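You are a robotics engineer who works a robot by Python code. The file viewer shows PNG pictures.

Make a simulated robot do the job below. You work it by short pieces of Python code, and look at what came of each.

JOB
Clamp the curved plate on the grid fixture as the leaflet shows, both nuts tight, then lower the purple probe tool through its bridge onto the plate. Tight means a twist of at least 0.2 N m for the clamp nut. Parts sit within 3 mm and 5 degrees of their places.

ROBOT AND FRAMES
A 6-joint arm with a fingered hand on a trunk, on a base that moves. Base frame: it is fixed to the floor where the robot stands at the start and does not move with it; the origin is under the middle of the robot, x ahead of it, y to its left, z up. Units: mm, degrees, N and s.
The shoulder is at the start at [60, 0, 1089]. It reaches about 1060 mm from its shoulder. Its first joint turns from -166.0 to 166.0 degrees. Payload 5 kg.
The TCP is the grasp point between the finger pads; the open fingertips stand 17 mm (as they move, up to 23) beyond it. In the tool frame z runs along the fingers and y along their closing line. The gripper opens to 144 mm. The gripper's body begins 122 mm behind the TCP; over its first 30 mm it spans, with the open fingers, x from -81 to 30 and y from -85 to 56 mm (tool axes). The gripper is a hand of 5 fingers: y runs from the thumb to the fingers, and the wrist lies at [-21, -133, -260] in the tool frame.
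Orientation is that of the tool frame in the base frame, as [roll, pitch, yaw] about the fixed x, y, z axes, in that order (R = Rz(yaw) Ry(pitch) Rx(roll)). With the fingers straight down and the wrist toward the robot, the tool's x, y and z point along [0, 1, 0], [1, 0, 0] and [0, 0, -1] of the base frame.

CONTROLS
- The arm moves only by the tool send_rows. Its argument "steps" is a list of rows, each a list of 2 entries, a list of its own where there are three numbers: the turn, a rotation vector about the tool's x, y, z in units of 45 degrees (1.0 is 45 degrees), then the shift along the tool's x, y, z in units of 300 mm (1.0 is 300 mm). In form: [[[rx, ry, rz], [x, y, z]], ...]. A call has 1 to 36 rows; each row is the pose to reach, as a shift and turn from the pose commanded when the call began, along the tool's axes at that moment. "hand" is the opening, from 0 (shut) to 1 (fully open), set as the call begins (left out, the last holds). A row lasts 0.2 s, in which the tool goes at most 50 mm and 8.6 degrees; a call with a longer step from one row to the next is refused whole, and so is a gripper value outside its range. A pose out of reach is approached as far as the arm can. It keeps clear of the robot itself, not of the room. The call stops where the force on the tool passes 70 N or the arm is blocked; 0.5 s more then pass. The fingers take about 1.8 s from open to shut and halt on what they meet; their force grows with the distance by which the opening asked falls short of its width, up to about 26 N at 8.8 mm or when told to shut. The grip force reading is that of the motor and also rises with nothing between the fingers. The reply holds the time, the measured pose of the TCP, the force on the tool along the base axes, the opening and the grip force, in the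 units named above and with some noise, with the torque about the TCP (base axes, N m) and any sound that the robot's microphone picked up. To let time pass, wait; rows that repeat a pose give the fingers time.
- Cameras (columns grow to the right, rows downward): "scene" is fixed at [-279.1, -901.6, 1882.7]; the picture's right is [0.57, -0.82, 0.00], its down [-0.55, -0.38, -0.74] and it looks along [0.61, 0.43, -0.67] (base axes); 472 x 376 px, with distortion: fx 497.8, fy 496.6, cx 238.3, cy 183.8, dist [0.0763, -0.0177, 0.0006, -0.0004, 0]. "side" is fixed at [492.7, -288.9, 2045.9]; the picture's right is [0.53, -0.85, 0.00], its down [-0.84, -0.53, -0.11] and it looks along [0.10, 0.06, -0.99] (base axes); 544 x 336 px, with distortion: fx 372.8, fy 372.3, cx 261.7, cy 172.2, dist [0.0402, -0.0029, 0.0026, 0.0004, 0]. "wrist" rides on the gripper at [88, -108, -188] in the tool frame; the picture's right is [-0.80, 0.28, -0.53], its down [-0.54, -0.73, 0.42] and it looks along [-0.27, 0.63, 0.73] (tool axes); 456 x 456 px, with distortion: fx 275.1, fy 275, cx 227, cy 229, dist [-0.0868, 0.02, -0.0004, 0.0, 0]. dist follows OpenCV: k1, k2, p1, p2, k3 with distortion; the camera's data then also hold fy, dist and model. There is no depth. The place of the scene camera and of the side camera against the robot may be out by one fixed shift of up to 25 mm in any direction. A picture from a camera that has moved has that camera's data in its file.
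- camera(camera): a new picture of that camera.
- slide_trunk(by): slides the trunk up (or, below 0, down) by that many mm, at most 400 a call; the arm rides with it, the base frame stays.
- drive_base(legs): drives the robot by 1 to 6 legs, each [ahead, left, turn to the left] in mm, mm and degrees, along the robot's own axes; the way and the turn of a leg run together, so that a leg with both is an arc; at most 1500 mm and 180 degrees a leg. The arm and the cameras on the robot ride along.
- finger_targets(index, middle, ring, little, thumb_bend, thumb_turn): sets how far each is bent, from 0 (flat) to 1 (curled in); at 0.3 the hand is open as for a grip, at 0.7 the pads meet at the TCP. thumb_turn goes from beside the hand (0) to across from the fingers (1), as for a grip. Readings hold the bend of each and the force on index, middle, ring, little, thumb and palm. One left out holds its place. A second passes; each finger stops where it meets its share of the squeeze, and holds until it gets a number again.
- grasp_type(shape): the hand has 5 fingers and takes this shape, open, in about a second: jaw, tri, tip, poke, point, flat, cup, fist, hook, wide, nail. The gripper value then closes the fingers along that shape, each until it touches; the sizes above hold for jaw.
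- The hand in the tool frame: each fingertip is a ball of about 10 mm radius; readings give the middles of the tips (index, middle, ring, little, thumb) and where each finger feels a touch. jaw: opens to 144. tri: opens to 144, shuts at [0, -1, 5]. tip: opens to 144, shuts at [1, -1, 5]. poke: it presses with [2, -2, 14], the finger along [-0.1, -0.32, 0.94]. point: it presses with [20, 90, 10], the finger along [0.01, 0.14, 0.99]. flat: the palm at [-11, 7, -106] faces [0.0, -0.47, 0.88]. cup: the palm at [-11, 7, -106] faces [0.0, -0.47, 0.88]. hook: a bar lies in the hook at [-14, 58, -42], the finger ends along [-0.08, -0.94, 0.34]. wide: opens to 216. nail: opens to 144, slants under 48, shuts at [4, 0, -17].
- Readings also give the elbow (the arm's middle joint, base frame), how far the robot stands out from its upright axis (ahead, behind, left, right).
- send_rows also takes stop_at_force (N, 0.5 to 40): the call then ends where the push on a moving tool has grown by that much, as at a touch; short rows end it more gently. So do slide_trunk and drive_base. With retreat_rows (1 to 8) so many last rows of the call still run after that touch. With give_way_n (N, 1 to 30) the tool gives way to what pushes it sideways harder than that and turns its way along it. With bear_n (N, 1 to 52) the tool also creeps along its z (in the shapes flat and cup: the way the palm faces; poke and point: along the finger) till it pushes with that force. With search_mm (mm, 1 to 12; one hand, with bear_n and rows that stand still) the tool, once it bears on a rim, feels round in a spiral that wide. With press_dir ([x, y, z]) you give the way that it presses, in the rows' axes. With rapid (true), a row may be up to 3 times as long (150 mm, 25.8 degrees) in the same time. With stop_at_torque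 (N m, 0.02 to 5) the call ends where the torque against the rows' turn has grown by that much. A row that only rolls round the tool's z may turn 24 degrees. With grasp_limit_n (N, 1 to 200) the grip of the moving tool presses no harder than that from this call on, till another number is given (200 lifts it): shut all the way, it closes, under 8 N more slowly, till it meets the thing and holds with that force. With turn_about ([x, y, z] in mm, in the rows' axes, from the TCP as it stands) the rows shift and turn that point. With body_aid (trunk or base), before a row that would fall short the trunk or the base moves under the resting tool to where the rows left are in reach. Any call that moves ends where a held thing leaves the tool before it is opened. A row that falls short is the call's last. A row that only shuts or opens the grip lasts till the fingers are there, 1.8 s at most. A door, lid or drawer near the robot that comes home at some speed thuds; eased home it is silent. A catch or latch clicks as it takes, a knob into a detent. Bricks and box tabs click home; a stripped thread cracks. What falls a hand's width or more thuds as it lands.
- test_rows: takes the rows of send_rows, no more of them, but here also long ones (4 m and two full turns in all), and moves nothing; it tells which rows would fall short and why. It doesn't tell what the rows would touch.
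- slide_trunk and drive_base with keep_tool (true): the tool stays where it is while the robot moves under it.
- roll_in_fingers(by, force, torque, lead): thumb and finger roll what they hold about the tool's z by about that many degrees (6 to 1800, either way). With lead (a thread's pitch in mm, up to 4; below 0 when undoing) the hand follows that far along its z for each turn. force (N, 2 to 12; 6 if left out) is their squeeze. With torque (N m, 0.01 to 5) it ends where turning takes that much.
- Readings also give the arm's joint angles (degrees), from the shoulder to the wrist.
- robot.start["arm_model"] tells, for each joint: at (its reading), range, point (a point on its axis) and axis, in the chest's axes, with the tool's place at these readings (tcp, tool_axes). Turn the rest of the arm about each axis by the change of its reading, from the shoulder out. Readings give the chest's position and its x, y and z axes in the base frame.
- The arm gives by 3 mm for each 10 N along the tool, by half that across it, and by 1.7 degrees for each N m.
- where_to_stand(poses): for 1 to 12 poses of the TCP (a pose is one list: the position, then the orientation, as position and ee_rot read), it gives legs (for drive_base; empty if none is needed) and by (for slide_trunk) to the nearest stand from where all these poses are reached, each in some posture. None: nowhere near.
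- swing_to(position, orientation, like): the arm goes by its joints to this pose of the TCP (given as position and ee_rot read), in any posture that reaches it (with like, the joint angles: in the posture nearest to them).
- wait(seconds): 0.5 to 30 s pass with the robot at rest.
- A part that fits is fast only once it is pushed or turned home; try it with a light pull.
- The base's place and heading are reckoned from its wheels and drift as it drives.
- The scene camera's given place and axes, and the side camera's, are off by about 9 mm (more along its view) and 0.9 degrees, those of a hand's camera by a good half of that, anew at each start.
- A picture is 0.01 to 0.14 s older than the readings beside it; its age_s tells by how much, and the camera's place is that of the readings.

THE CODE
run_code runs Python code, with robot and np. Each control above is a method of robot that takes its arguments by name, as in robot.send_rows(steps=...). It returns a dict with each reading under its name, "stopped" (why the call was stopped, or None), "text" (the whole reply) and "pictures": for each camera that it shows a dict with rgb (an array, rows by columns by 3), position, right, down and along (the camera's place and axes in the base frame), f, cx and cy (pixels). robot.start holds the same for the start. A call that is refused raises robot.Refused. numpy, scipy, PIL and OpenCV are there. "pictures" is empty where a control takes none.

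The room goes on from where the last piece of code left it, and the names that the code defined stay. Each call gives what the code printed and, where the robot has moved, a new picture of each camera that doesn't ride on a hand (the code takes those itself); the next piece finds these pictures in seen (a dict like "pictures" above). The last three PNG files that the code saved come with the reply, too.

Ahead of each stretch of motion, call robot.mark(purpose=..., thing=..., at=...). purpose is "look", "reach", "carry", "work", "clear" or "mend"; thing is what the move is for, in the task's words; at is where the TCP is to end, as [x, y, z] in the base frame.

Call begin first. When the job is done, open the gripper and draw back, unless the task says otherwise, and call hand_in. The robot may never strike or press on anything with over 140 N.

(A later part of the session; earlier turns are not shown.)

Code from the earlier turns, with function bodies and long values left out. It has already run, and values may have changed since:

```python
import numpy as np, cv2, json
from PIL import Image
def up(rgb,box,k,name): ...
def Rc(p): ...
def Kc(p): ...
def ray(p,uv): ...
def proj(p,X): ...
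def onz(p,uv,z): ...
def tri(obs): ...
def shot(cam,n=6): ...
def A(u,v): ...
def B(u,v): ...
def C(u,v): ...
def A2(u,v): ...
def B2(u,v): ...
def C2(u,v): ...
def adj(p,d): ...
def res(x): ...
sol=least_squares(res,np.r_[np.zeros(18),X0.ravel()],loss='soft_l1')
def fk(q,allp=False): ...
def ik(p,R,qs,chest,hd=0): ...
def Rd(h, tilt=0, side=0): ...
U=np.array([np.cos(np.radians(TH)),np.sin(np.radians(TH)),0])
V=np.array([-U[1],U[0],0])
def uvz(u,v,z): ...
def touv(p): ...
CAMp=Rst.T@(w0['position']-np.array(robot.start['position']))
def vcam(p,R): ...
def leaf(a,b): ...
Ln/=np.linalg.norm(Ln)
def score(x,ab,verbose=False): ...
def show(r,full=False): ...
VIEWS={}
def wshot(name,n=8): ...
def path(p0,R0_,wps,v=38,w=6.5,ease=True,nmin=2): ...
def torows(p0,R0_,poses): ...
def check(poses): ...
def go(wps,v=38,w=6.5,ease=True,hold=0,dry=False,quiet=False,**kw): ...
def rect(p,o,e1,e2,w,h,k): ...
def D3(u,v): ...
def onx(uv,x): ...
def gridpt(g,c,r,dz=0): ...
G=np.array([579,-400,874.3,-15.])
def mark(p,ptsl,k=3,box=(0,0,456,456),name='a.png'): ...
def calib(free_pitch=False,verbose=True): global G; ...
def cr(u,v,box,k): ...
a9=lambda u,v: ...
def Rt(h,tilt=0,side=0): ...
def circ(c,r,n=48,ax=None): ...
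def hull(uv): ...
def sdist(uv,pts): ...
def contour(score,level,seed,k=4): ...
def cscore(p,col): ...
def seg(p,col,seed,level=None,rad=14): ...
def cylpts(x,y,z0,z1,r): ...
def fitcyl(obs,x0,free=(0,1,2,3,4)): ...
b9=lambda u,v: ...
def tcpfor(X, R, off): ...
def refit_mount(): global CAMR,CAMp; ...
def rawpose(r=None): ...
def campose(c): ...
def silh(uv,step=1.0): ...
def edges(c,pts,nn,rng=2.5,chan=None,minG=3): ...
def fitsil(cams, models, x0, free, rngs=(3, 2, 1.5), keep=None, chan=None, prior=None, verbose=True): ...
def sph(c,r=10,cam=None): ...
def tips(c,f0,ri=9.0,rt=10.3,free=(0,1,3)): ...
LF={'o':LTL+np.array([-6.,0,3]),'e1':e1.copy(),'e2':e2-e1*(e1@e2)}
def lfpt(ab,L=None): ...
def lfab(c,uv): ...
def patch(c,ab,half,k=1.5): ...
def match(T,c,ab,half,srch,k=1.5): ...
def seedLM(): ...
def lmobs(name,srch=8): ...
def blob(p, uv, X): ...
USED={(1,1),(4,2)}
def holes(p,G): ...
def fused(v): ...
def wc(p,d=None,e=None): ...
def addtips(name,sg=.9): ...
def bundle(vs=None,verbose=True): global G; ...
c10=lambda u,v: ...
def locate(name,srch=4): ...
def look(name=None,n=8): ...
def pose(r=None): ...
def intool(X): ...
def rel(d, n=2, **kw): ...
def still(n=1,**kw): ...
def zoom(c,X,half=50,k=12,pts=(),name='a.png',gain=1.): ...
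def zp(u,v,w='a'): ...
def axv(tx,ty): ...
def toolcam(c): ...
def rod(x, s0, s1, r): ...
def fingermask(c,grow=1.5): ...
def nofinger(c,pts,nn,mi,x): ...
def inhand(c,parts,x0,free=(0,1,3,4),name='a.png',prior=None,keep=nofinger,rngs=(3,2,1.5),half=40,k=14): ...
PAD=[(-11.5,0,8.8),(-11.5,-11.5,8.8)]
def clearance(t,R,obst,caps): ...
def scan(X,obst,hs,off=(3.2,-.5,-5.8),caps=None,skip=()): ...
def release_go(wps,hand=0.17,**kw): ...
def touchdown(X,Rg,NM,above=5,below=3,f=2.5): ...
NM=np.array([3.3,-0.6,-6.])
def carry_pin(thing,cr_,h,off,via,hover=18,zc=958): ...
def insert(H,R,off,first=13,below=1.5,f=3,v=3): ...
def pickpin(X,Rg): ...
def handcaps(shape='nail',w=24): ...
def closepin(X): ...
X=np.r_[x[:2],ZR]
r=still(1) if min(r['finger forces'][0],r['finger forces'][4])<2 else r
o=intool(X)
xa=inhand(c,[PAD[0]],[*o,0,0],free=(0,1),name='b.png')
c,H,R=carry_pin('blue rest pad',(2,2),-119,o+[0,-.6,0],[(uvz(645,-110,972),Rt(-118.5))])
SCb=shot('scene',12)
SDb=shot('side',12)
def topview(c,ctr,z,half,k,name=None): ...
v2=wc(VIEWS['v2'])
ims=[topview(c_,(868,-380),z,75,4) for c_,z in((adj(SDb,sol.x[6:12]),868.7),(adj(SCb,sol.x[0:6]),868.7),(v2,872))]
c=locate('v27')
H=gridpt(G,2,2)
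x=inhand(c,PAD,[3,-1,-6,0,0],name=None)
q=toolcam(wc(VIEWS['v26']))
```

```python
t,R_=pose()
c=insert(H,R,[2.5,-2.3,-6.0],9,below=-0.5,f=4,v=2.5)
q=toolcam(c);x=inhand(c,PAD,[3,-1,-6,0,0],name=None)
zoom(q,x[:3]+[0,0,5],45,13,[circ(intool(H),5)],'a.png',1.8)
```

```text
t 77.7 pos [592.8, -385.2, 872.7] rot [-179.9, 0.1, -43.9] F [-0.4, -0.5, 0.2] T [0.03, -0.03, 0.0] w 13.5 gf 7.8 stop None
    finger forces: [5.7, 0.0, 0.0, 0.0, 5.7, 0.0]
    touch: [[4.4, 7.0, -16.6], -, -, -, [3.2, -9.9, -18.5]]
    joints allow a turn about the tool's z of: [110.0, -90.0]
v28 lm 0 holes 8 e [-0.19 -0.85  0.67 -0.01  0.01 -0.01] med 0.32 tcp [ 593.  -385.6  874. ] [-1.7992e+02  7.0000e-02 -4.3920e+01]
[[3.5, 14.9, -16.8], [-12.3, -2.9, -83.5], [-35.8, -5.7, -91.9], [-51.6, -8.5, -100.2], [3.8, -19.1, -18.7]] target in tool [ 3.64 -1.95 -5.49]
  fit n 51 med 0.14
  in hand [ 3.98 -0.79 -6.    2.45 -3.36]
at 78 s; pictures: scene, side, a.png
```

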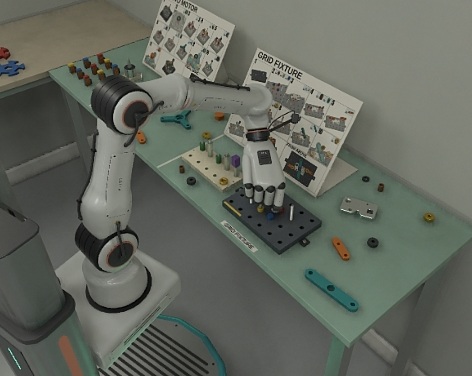

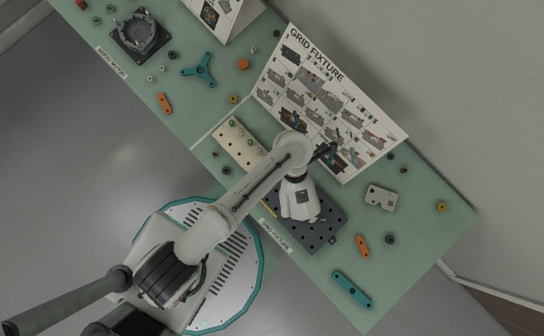

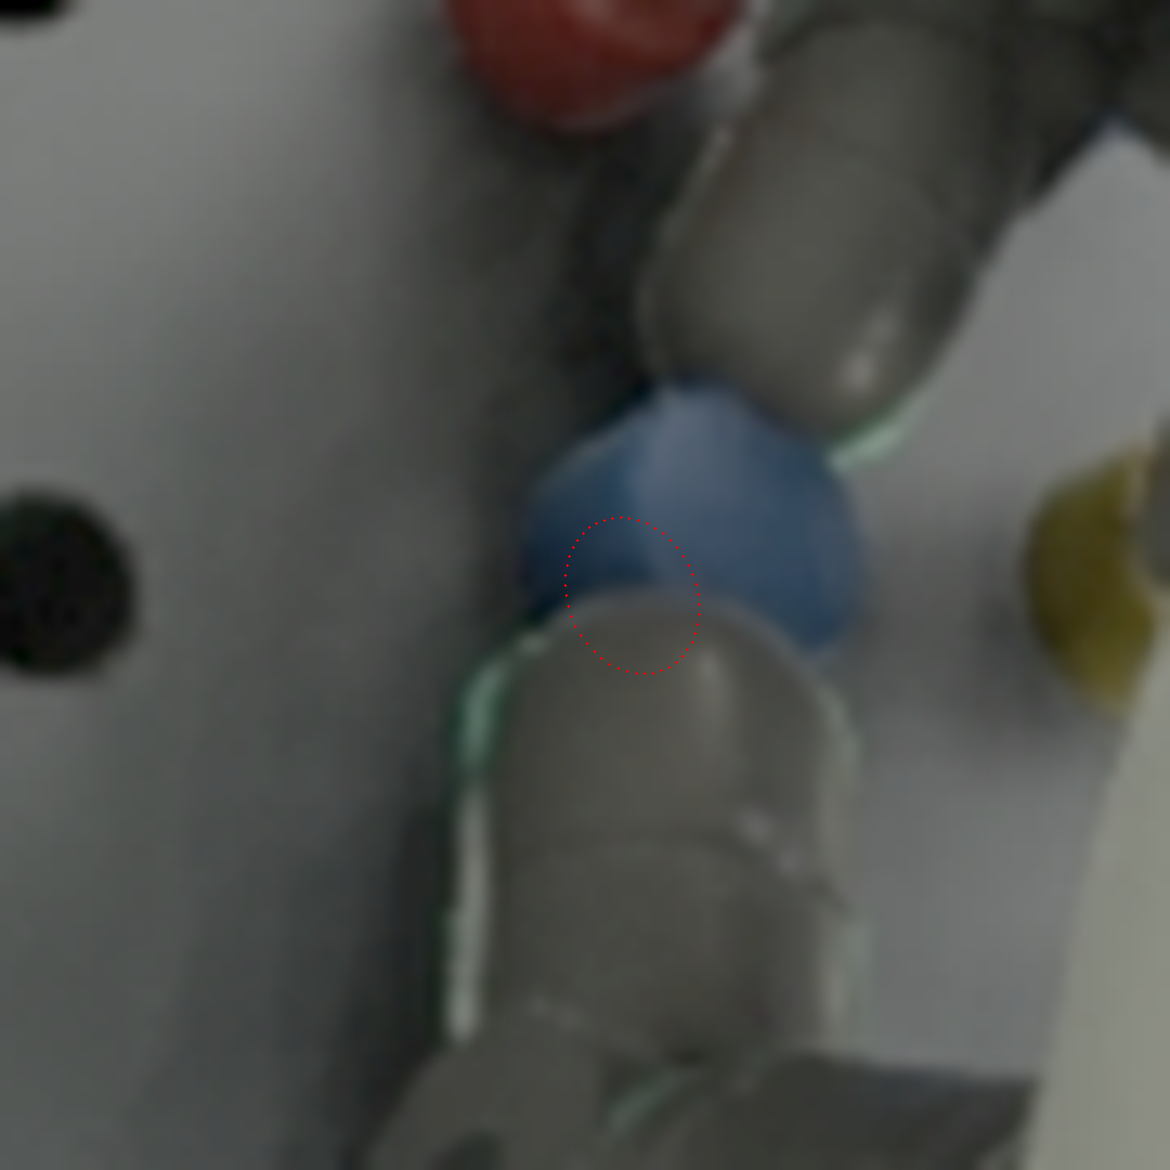

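```python
USED.add((2,2))
v1,v2,v3,v4,v5,v9,v23=[wc(VIEWS[n]) for n in('v1','v2','v3','v4','v5','v9','v23')]
def sweep(ca,cb,ctr,half,zs,k=1.5):
    out=[]
    for z in zs:
        a=cv2.GaussianBlur(topview(ca,ctr,z,half,k).astype(np.float32).mean(2),(0,0),1.2);b=cv2.GaussianBlur(topview(cb,ctr,z,half,k).astype(np.float32).mean(2),(0,0),1.2)
        out.append(np.corrcoef(a.ravel(),b.ravel())[0,1])
    return zs[int(np.argmax(out))],round(max(out),3)
print('label',sweep(v1,v23,(552,-225),16,np.arange(850,870,.25)))
c18=lambda u,v:cr(u,v,(175,275),18)
X,e=tri([(v1,D3(824,463)),(v2,c18(420,452))]);print('big hole',touv(X).round(1),e)
for n,o in(('strap1',[(v2,D3(609,1289)),(v9,D3(412,370))]),('blk2',[(v2,D3(763,1206)),(v9,D3(229,177)),(v3,D3(1020,1291))]),('bridge',[(v1,D3(781,810)),(v9,D3(704,440)),(v23,D3(632,95))]),('wash1',[(v1,D3(841,387)),(v2,D3(626,744))])):
    X,e=tri(o);print(n,touv(X).round(1),e)
ims=[topview(c_,(868,-380),870,60,6) for c_ in(v1,v2)]
Image.fromarray(np.concatenate(ims,1)).save('a.png')
```

```text
label (np.float64(859.75), np.float64(0.841))
big hole [ 853.7 -344.4  876.8] [array([0.2, 0.1]), array([-0.3, -0.1])]
strap1 [ 717.2 -435.5  869.8] [array([-0.2,  0. ]), array([-0.1, -0.2])]
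blk2 [ 788.1 -490.3  875.2] [array([0., 0.]), array([ 0. , -0.2]), array([-0.1, -0. ])]
bridge [ 591.9 -456.   871.6] [array([-0.3,  0.1]), array([-0.1, -0. ]), array([ 0. , -0.3])]
wash1 [ 983.1 -309.8  862.5] [array([-0., -0.]), array([0., 0.])]
at 78 s; pictures: a.png
```

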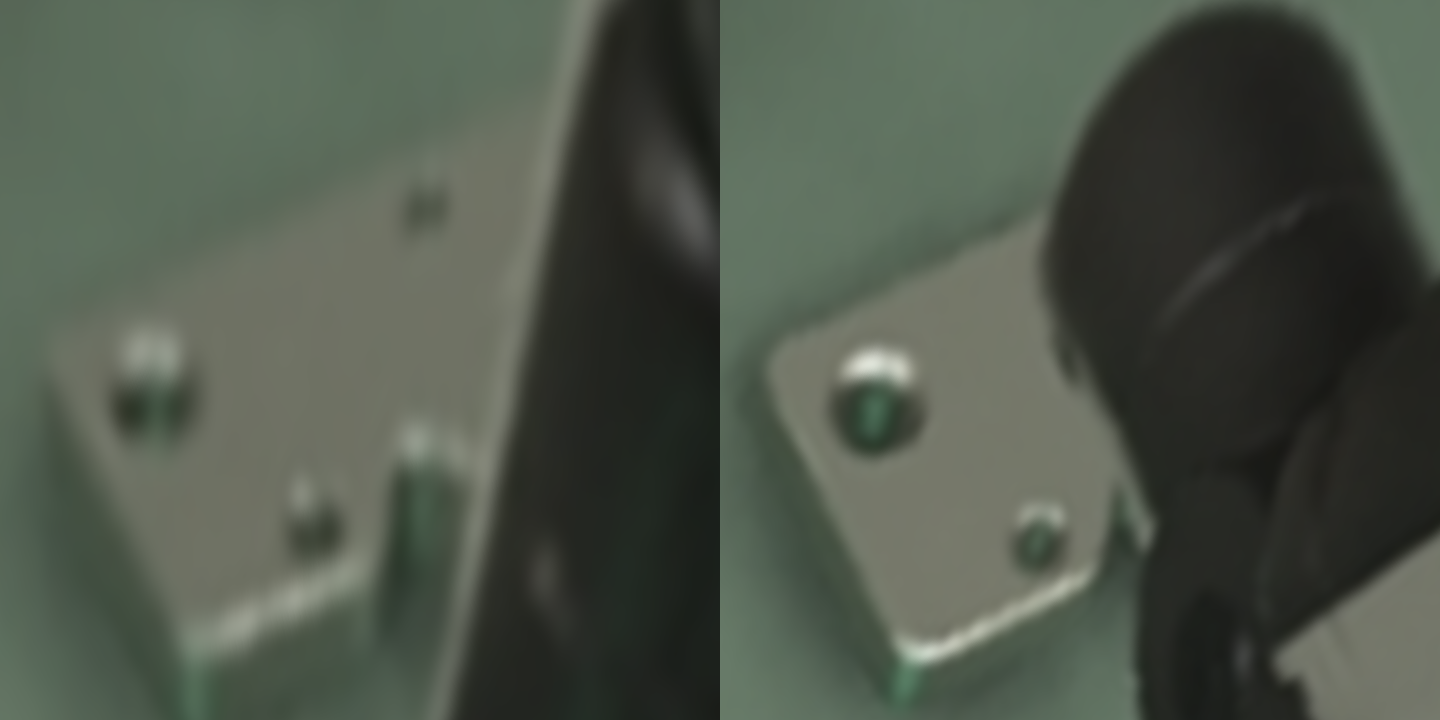

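```python
ZT=859.5
t,R=pose();Rg=Rt(26.4);X=uvz(862,-380,ZT);tf=tcpfor(X,Rg,NM)
show(robot.send_rows(steps=[[[0,0,0],[0,0,0]]],hand=0.16)) if robot.mark(purpose='clear',thing='blue rest pad',at=list(map(float,t+[0,0,70]))) or True else None
ps=path(t,R,[(t+[0,0,25],R,12),(t+[0,0,80],R,30),(uvz(720,-330,975),Rt(-60)),(tf+[0,0,105],Rg)],38,7)
print(len(ps),check(ps)[:2],check(ps)[2].round()[::3])
camz=[((p_+R_@(CAMp+[15,0,0])-LF['o'])@Ln).round() for p_,R_ in ps];print(camz)
print([touv(p_+R_@CAMp).round().tolist() for p_,R_ in ps[::3]])
```

```text
t 79.2 pos [594.1, -384.8, 875.4] rot [180.0, 0.1, -43.9] F [0.7, -0.1, 1.3] T [-0.04, 0.07, 0.05] w 23.7 gf 0.1 stop None
    mean force: [0.34, -0.09, 0.13]
    finger forces: [2.3, 0.1, 0.1, 0.1, 0.0, 0.0]
    touch: [[-6.5, 48.1, -25.7], -, -, -, -]
    joints allow a turn about the tool's z of: [110.0, -90.0]
30 (np.float64(5.054647682761198e-12), np.float64(12.838114466006793)) [[ 12.  11.   0. 107. -62. 101. 100.]
 [ 12.   9.   0. 104. -65. 107.  94.]
 [ 13.   6.   0. 101. -69. 112.  86.]
 [ 17.   2.   0. 105. -67.  97.  76.]
 [ 25.  -3.   0. 110. -58.  73.  60.]
 [ 33.  -4.   0. 111. -44.  54.  37.]
 [ 40.  -2.   0. 108. -22.  44.   5.]
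 [ 45.   5.   0. 101.   1.  45. -32.]
 [ 48.  14.   0.  90.  13.  55. -63.]
 [ 49.  26.   0.  74.  14.  71. -86.]]
[np.float64(88.0), np.float64(91.0), np.float64(98.0), np.float64(108.0), np.float64(124.0), np.float64(129.0), np.float64(131.0), np.float64(133.0), np.float64(137.0), np.float64(142.0), np.float64(149.0), np.float64(159.0), np.float64(169.0), np.float64(180.0), np.float64(190.0), np.float64(199.0), np.float64(207.0), np.float64(215.0), np.float64(221.0), np.float64(227.0), np.float64(231.0), np.float64(234.0), np.float64(236.0), np.float64(237.0), np.float64(235.0), np.float64(233.0), np.float64(228.0), np.float64(222.0), np.float64(216.0), np.float64(214.0)]
[[802.0, -168.0, 1062.0], [802.0, -168.0, 1103.0], [801.0, -168.0, 1148.0], [792.0, -169.0, 1158.0], [764.0, -181.0, 1162.0], [733.0, -199.0, 1163.0], [711.0, -223.0, 1162.0], [700.0, -256.0, 1160.0], [702.0, -295.0, 1156.0], [719.0, -338.0, 1149.0]]
at 79 s; pictures: scene, side
```

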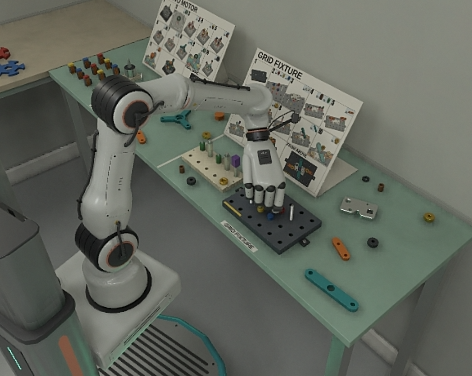

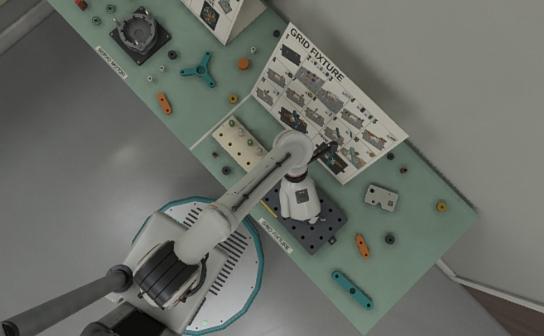

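```python
c=look();zoom(c,gridpt(G,2,2),90,7,[],'b.png',1.6)
t,R=pose()
robot.mark(purpose='reach',thing='curved plate',at=list(map(float,tf)))
r=go([(t+[0,0,25],R,12),(t+[0,0,80],R,30),(uvz(720,-330,975),Rt(-60)),(tf+[0,0,105],Rg)],w=7.5)
c=look();up(c['rgb'],(0,0,456,456),3,'a.png')
topview(c,(862,-380),872,65,10,'c.png');
```

```text
v29 lm 1 holes 8 e [-0.91 -0.81 -0.58  0.02  0.03 -0.02] med 0.33 tcp [ 594.2 -385.5  874.2] [-1.7994e+02  6.0000e-02 -4.3890e+01]
rows 30 ikerr 0.0 maxdq 13 minJ6 43.0 maxJ4 111.0 qend [ 49.  31.   0.  68.  13.  77. -92.]
t 86.2 pos [733.6, -594.3, 960.4] rot [179.9, 0.3, 100.9] F [0.5, -0.6, 0.0] T [-0.03, -0.01, 0.01] w 23.8 gf 0.1 stop None
    finger forces: [0.1, 0.0, 0.0, 0.0, 0.0, 0.0]
    joints allow a turn about the tool's z of: [150.0, -40.0]
v30 lm 34 holes 0 e [ 0.19  0.01  0.07 -0.04 -0.05  0.03] med 0.26 tcp [ 734.  -593.9  960.5] [179.9    0.37 100.92]
at 86 s; pictures: scene, side, b.png, a.png, c.png
```

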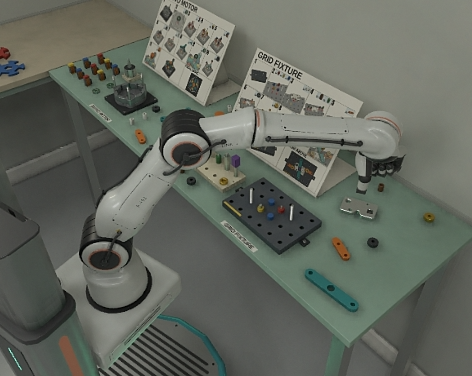

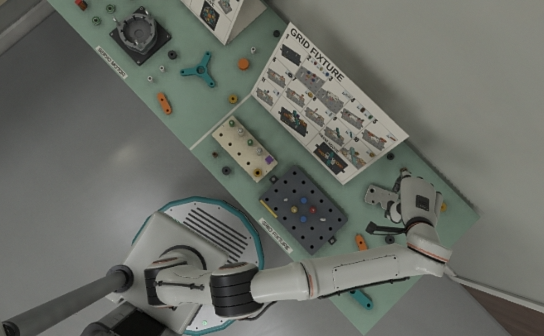

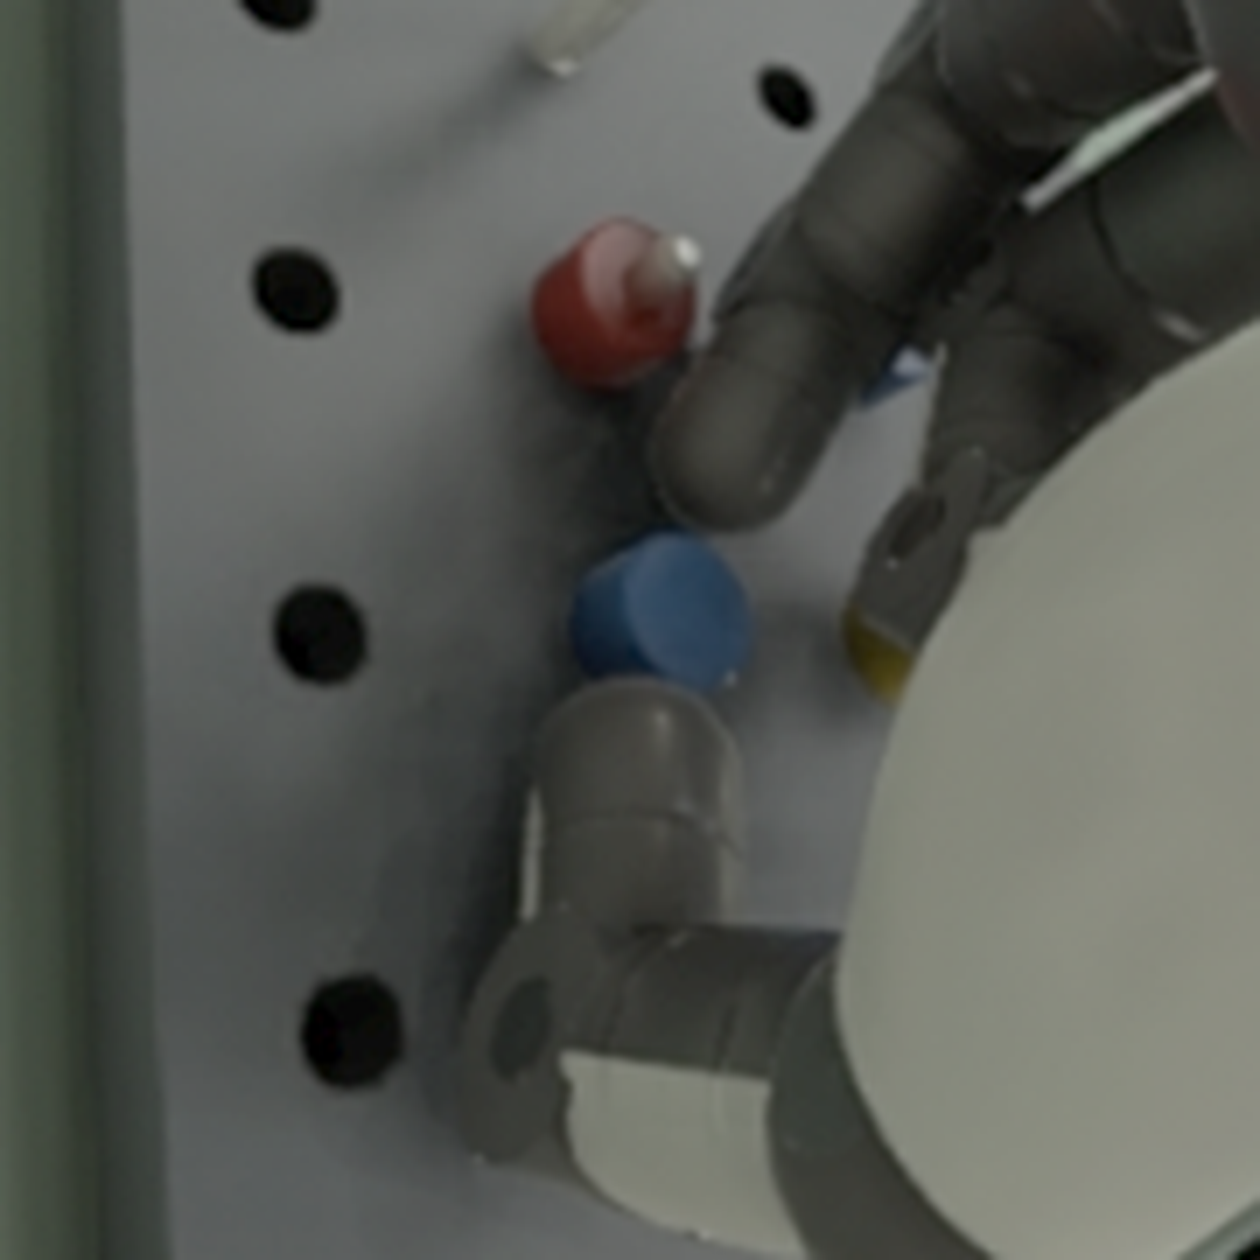

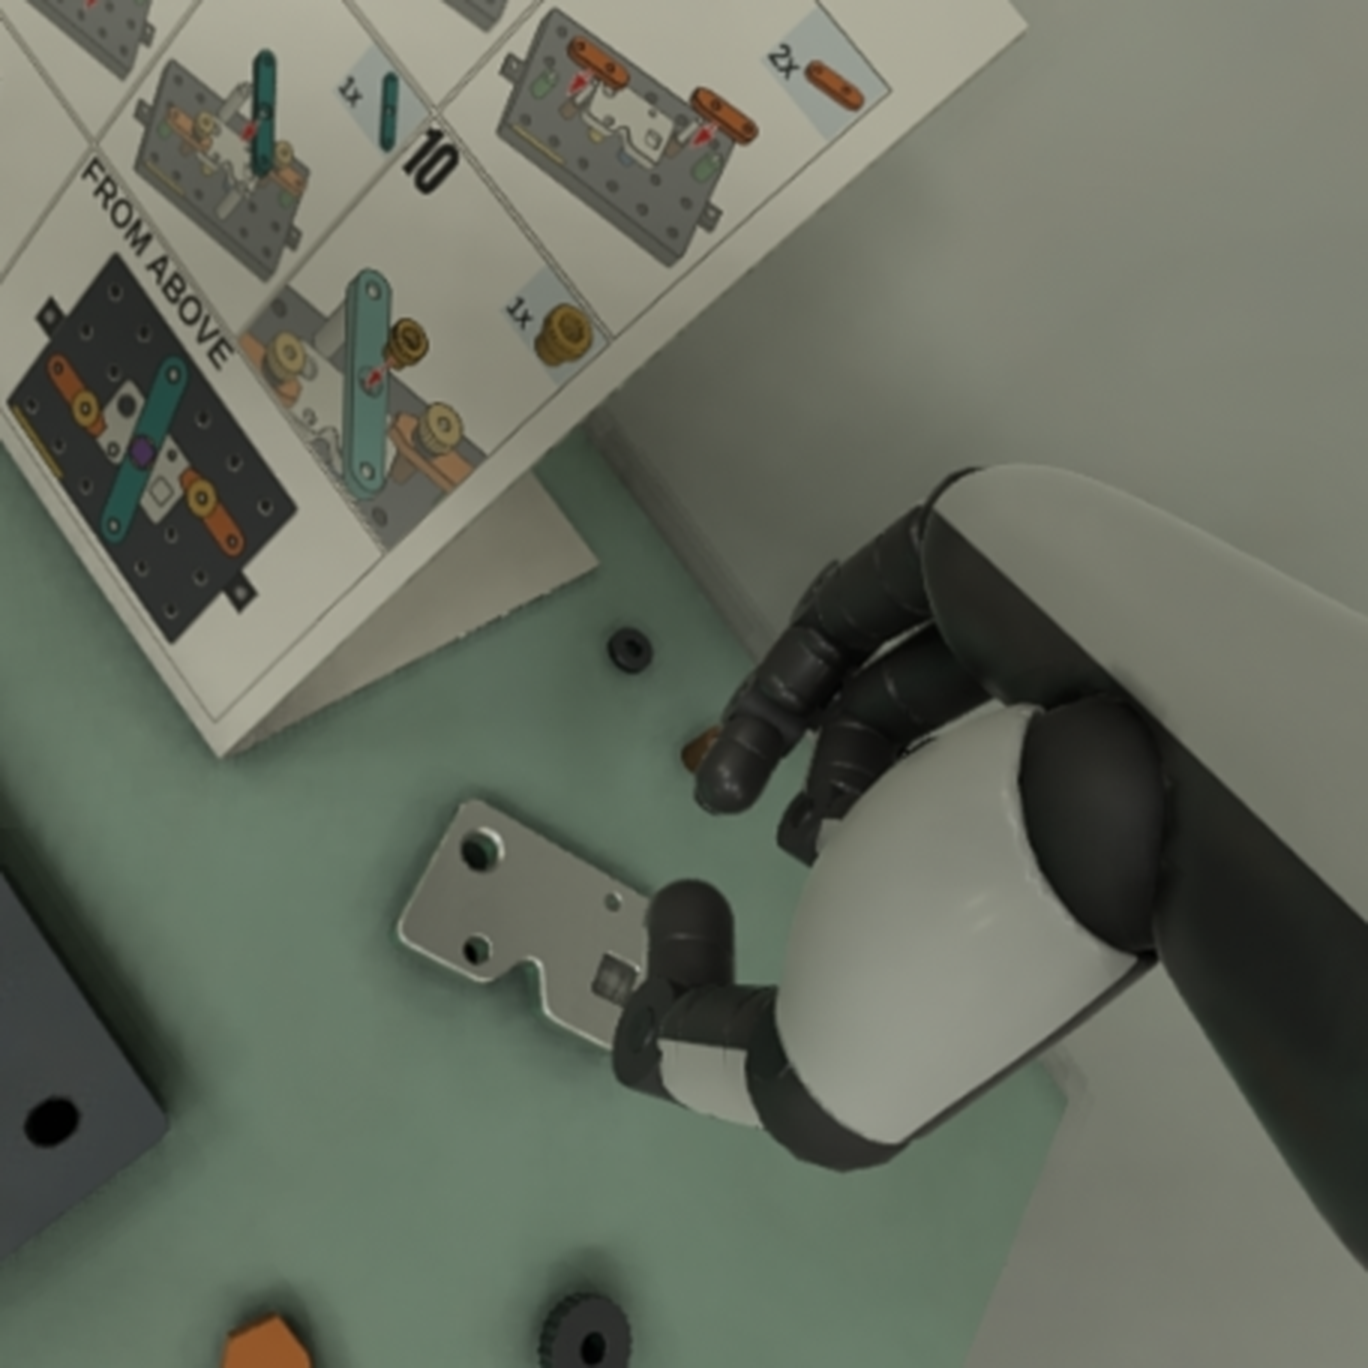

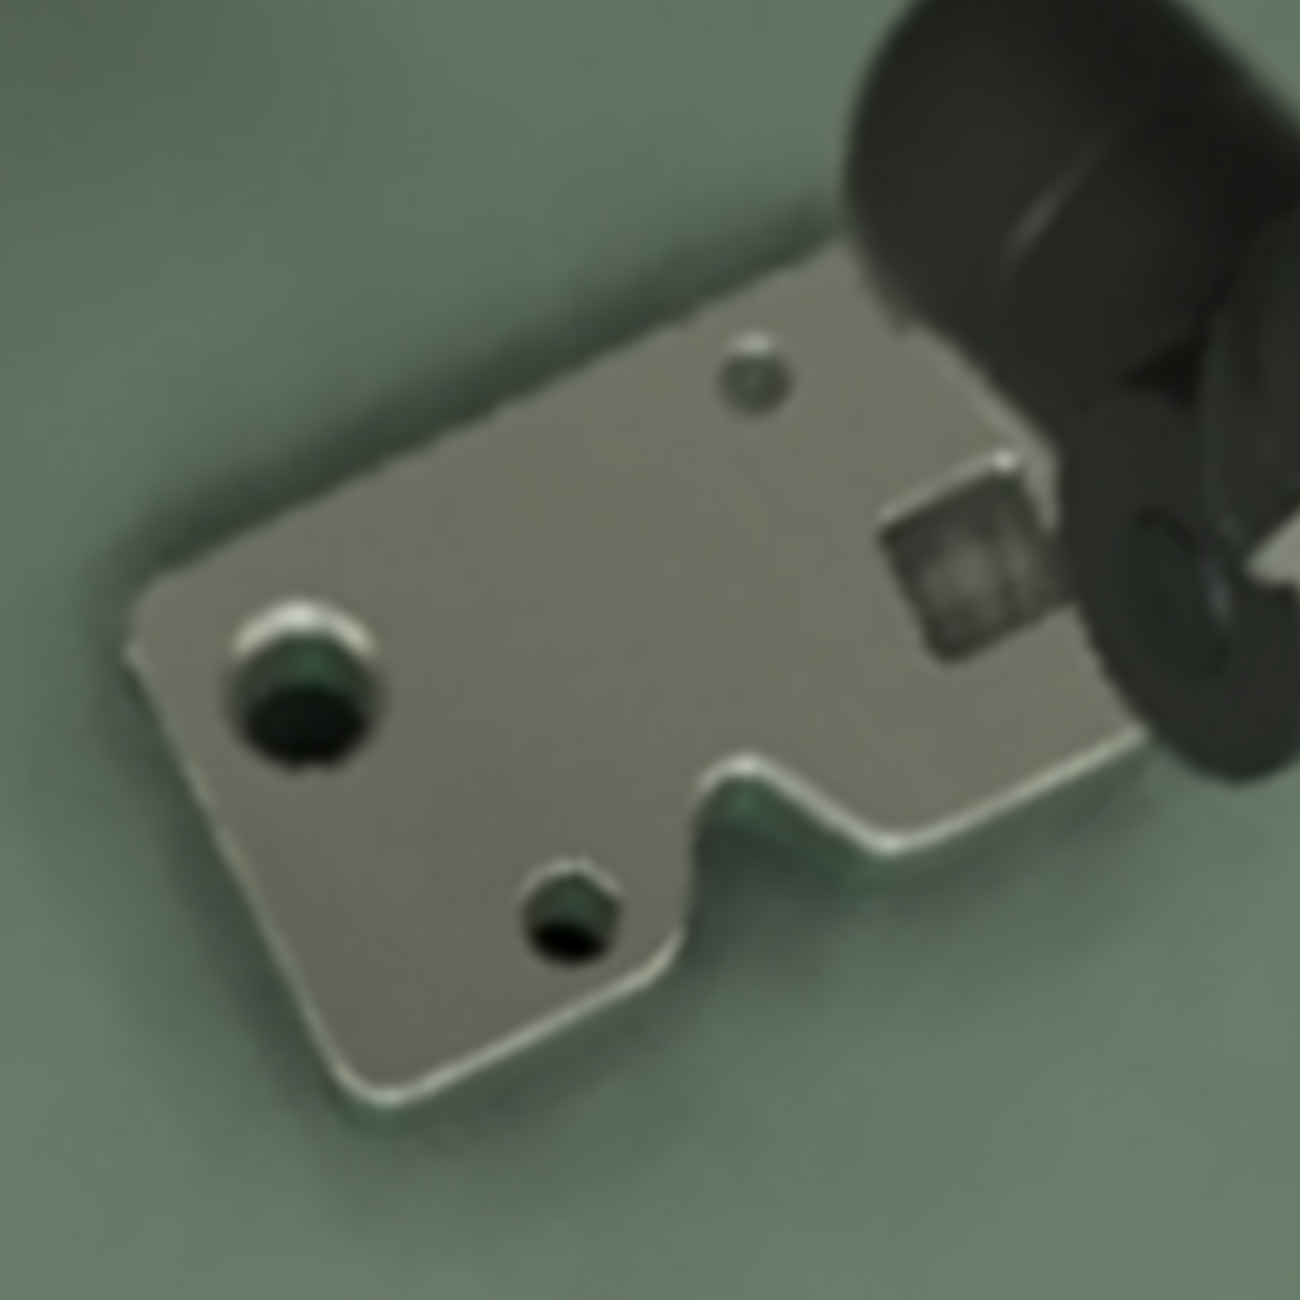

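```python
def tv2w(px,py,ctr,half,k,z): return uvz(ctr[0]+half-py/k,ctr[1]+half-px/k,z)
v2=wc(VIEWS['v2']);v30=wc(VIEWS['v30'])
print('plate z',sweep(v2,v30,(852,-353),15,np.arange(866,878,.25),3))
hy=tv2w(571,914,(862,-380),65,10,872);hr=tv2w(755,376,(862,-380),65,10,872)
PC=(hy+hr)/2;d_=touv(hr-hy);PH=np.degrees(np.arctan2(d_[1],d_[0]))+45;print(touv(PC),PH)
Rg=Rt(PH);X=np.r_[PC[:2],ZT];PO=np.array([3.3,-5.0,-5.5]);tf=tcpfor(X,Rg,PO)
robot.mark(purpose='reach',thing='curved plate',at=list(map(float,tf)))
r=go([(tf+[0,0,20],Rg)],v=18,hand=0.385)
c=look();print(r['fingertips'],intool(X).round(2),tips(c,r['fingertips']).round(1))
zoom(c,X,80,8,[],'a.png',1.3)
topview(c,(862,-380),872,65,10,'c.png');
```

```text
plate z (np.float64(871.5), np.float64(0.911))
[ 862.5 -381.3  872. ] 26.118930652655965
rows 7 ikerr 0.0 maxdq 2 minJ6 66.0 maxJ4 75.0 qend [ 48.  34.   0.  75.  20.  66. -95.]
t 88.1 pos [738.8, -593.6, 873.0] rot [-179.9, 0.1, 101.5] F [0.2, -0.4, -0.4] T [0.01, 0.0, 0.01] w 55.8 gf 0.0 stop None
    finger forces: [0.0, 0.0, 0.1, 0.1, 0.1, 0.0]
    joints allow a turn about the tool's z of: [40.0, -50.0]
v31 lm 12 holes 0 e [ 0.45  0.55  1.25 -0.03 -0.01 -0.  ] med 0.38 tcp [ 739.2 -592.9  873.9] [-1.7983e+02  1.6000e-01  1.0147e+02]
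[[0.1, 38.2, -9.2], [-12.8, -5.7, -66.9], [-34.6, -10.2, -78.8], [-51.8, -11.1, -87.6], [0.3, -40.0, -11.8]] [ 2.32 -4.36 14.45] [[  0.7  37.5  -9.2   9.2]
 [  0.5 -39.  -11.8  10.9]]
at 88 s; pictures: scene, side, a.png, c.png
```

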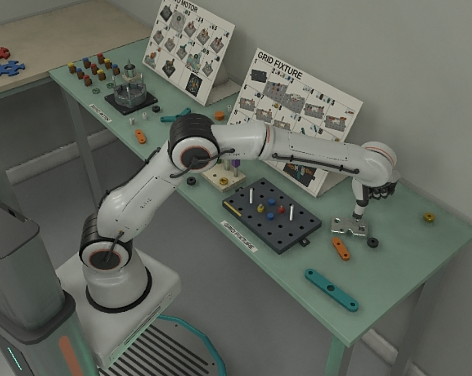

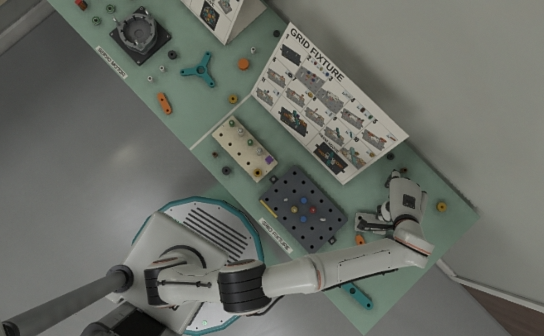

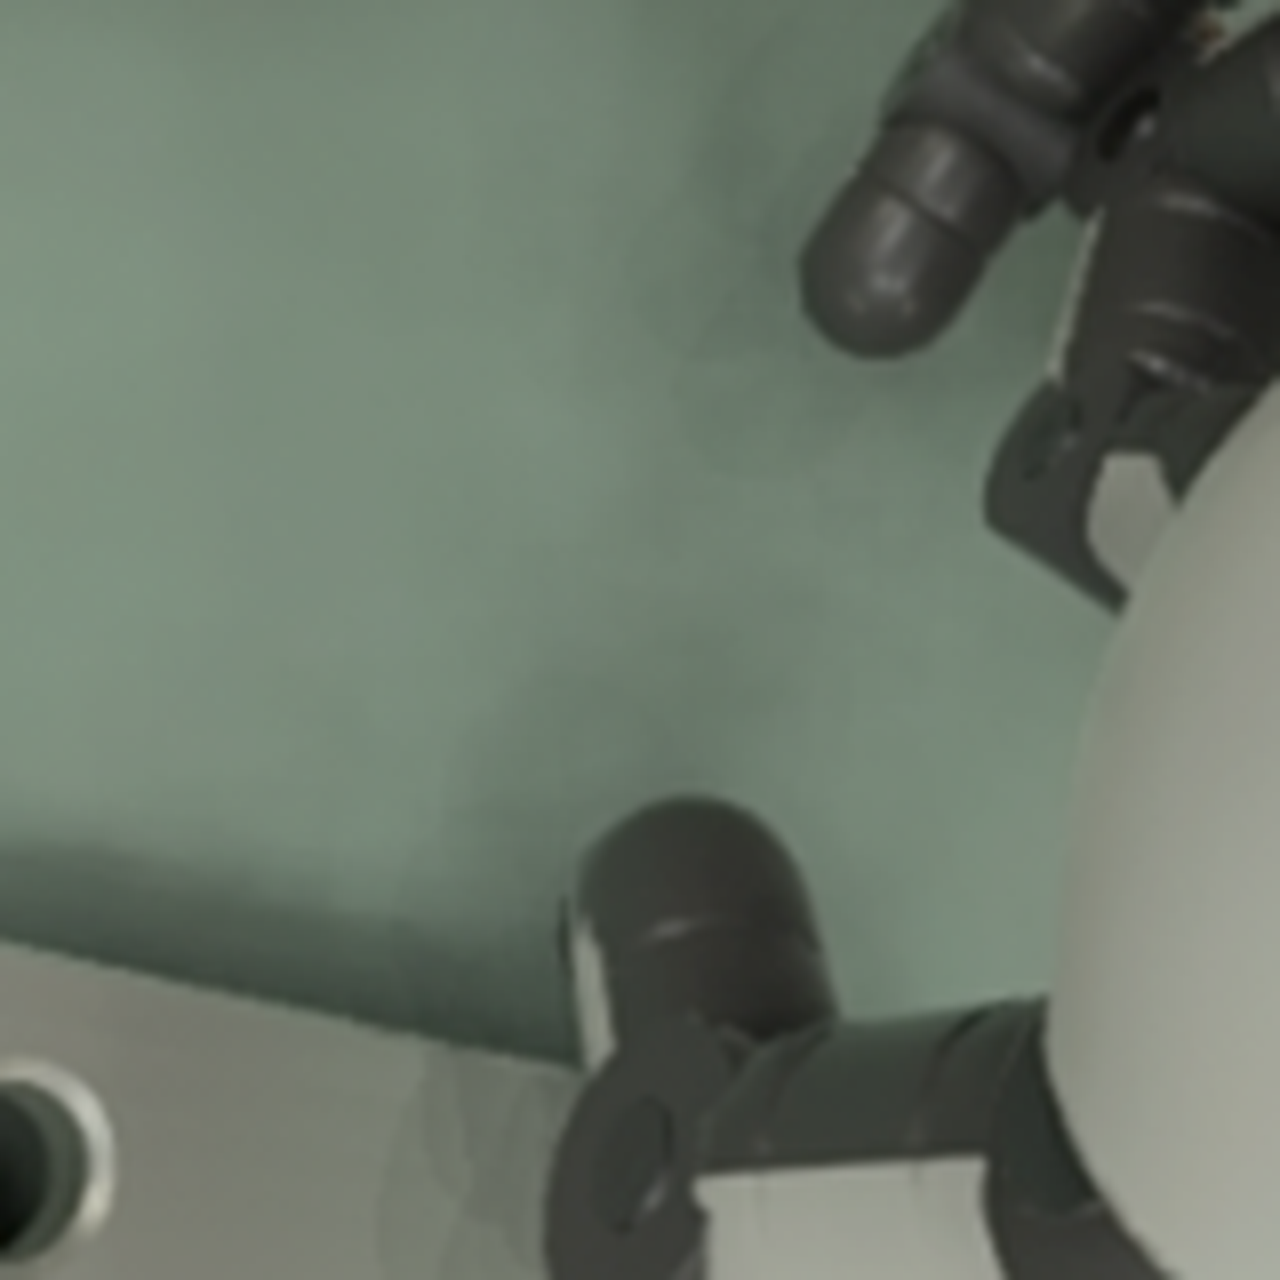

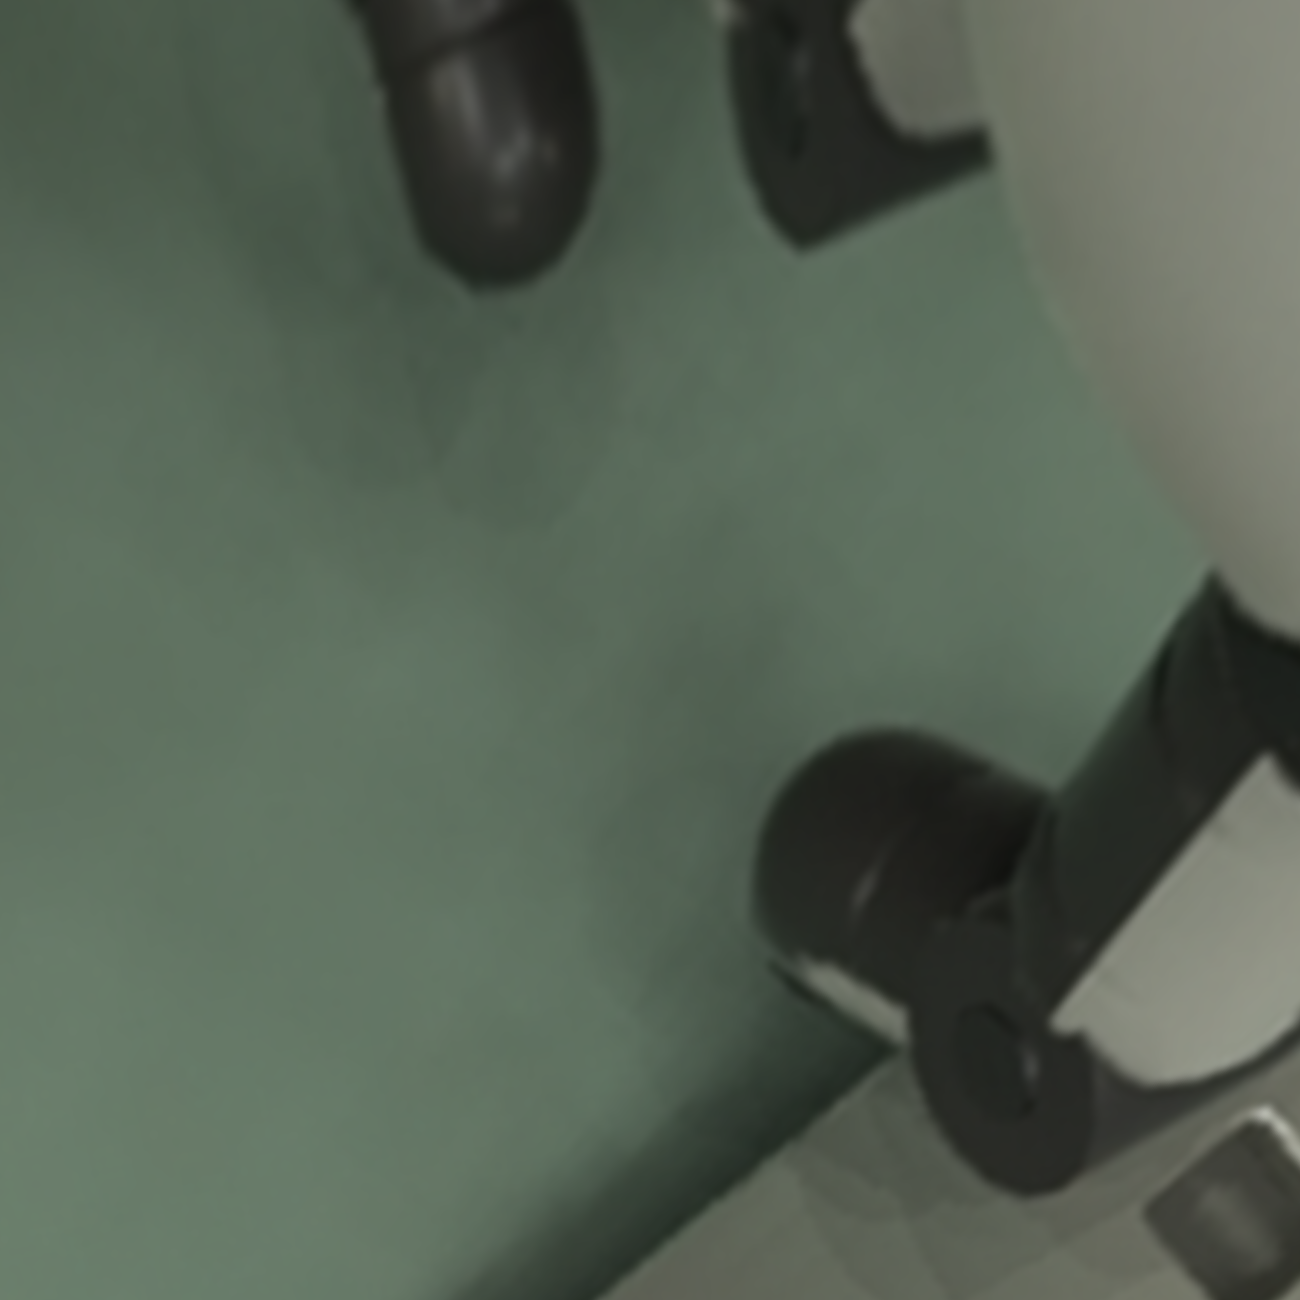

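```python
print(VIEWS['v30']['r']['text']);print();print(r['text'])
up(c['rgb'],(0,0,456,456),3,'a.png')
SCb=shot('scene',10);SDb=shot('side',10)
up(SCb['rgb'],(280,140,450,300),8,'b.png')
up(SDb['rgb'],(310,140,470,300),8,'c.png')
```

```text
time_s: 86.2
position: [733.6, -594.3, 960.4]
ee_rot: [179.9, 0.3, 100.9]
contact_force: [0.5, -0.6, 0.0]
ft_torque: [-0.03, -0.01, 0.01]
gripper_width: 23.8
gripper_force: 0.1
shape: nail
bend: [0.72, 0.93, 0.95, 0.96, 0.48, 1.0]
finger forces: [0.1, 0.0, 0.0, 0.0, 0.0, 0.0]
fingertips: [[4.1, 21.4, -14.6], [-12.8, -5.7, -66.9], [-34.6, -10.2, -78.8], [-51.8, -11.1, -87.6], [3.7, -22.8, -17.9]]
joint angles: [48.6, 29.9, 0.0, 68.8, 13.5, 76.2, -91.7]
elbow: [331.1, -329.2, 1246.8]
joints allow a turn about the tool's z of: [150.0, -40.0]
trunk travel left (down, up): [-367.0, 223.0]
robot x, y, heading: [135.9, -174.4, 0.0]
stands out: [679.0, 319.0, 319.0, 523.0]
chest position: [134.0, -171.7, 957.5]
chest axes: [[1.0, -0.0003, -0.0009], [0.0003, 1.0, 0.0009], [0.0009, -0.0009, 1.0]]

time_s: 88.1
position: [738.8, -593.6, 873.0]
ee_rot: [-179.9, 0.1, 101.5]
contact_force: [0.2, -0.4, -0.4]
ft_torque: [0.01, 0.0, 0.01]
gripper_width: 55.8
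gripper_force: 0.0
shape: nail
bend: [0.6, 0.93, 0.95, 0.96, 0.48, 1.0]
finger forces: [0.0, 0.0, 0.1, 0.1, 0.1, 0.0]
fingertips: [[0.1, 38.2, -9.2], [-12.8, -5.7, -66.9], [-34.6, -10.2, -78.8], [-51.8, -11.1, -87.6], [0.3, -40.0, -11.8]]
joint angles: [48.2, 33.3, 0.0, 75.9, 20.1, 66.4, -95.4]
elbow: [345.7, -340.2, 1233.9]
joints allow a turn about the tool's z of: [40.0, -50.0]
trunk travel left (down, up): [-367.0, 223.0]
robot x, y, heading: [135.9, -174.4, 0.0]
stands out: [691.0, 319.0, 319.0, 528.0]
chest position: [134.1, -171.8, 957.4]
chest axes: [[1.0, -0.0004, -0.001], [0.0004, 1.0, 0.001], [0.001, -0.001, 1.0]]
at 88 s; pictures: a.png, b.png, c.png
```

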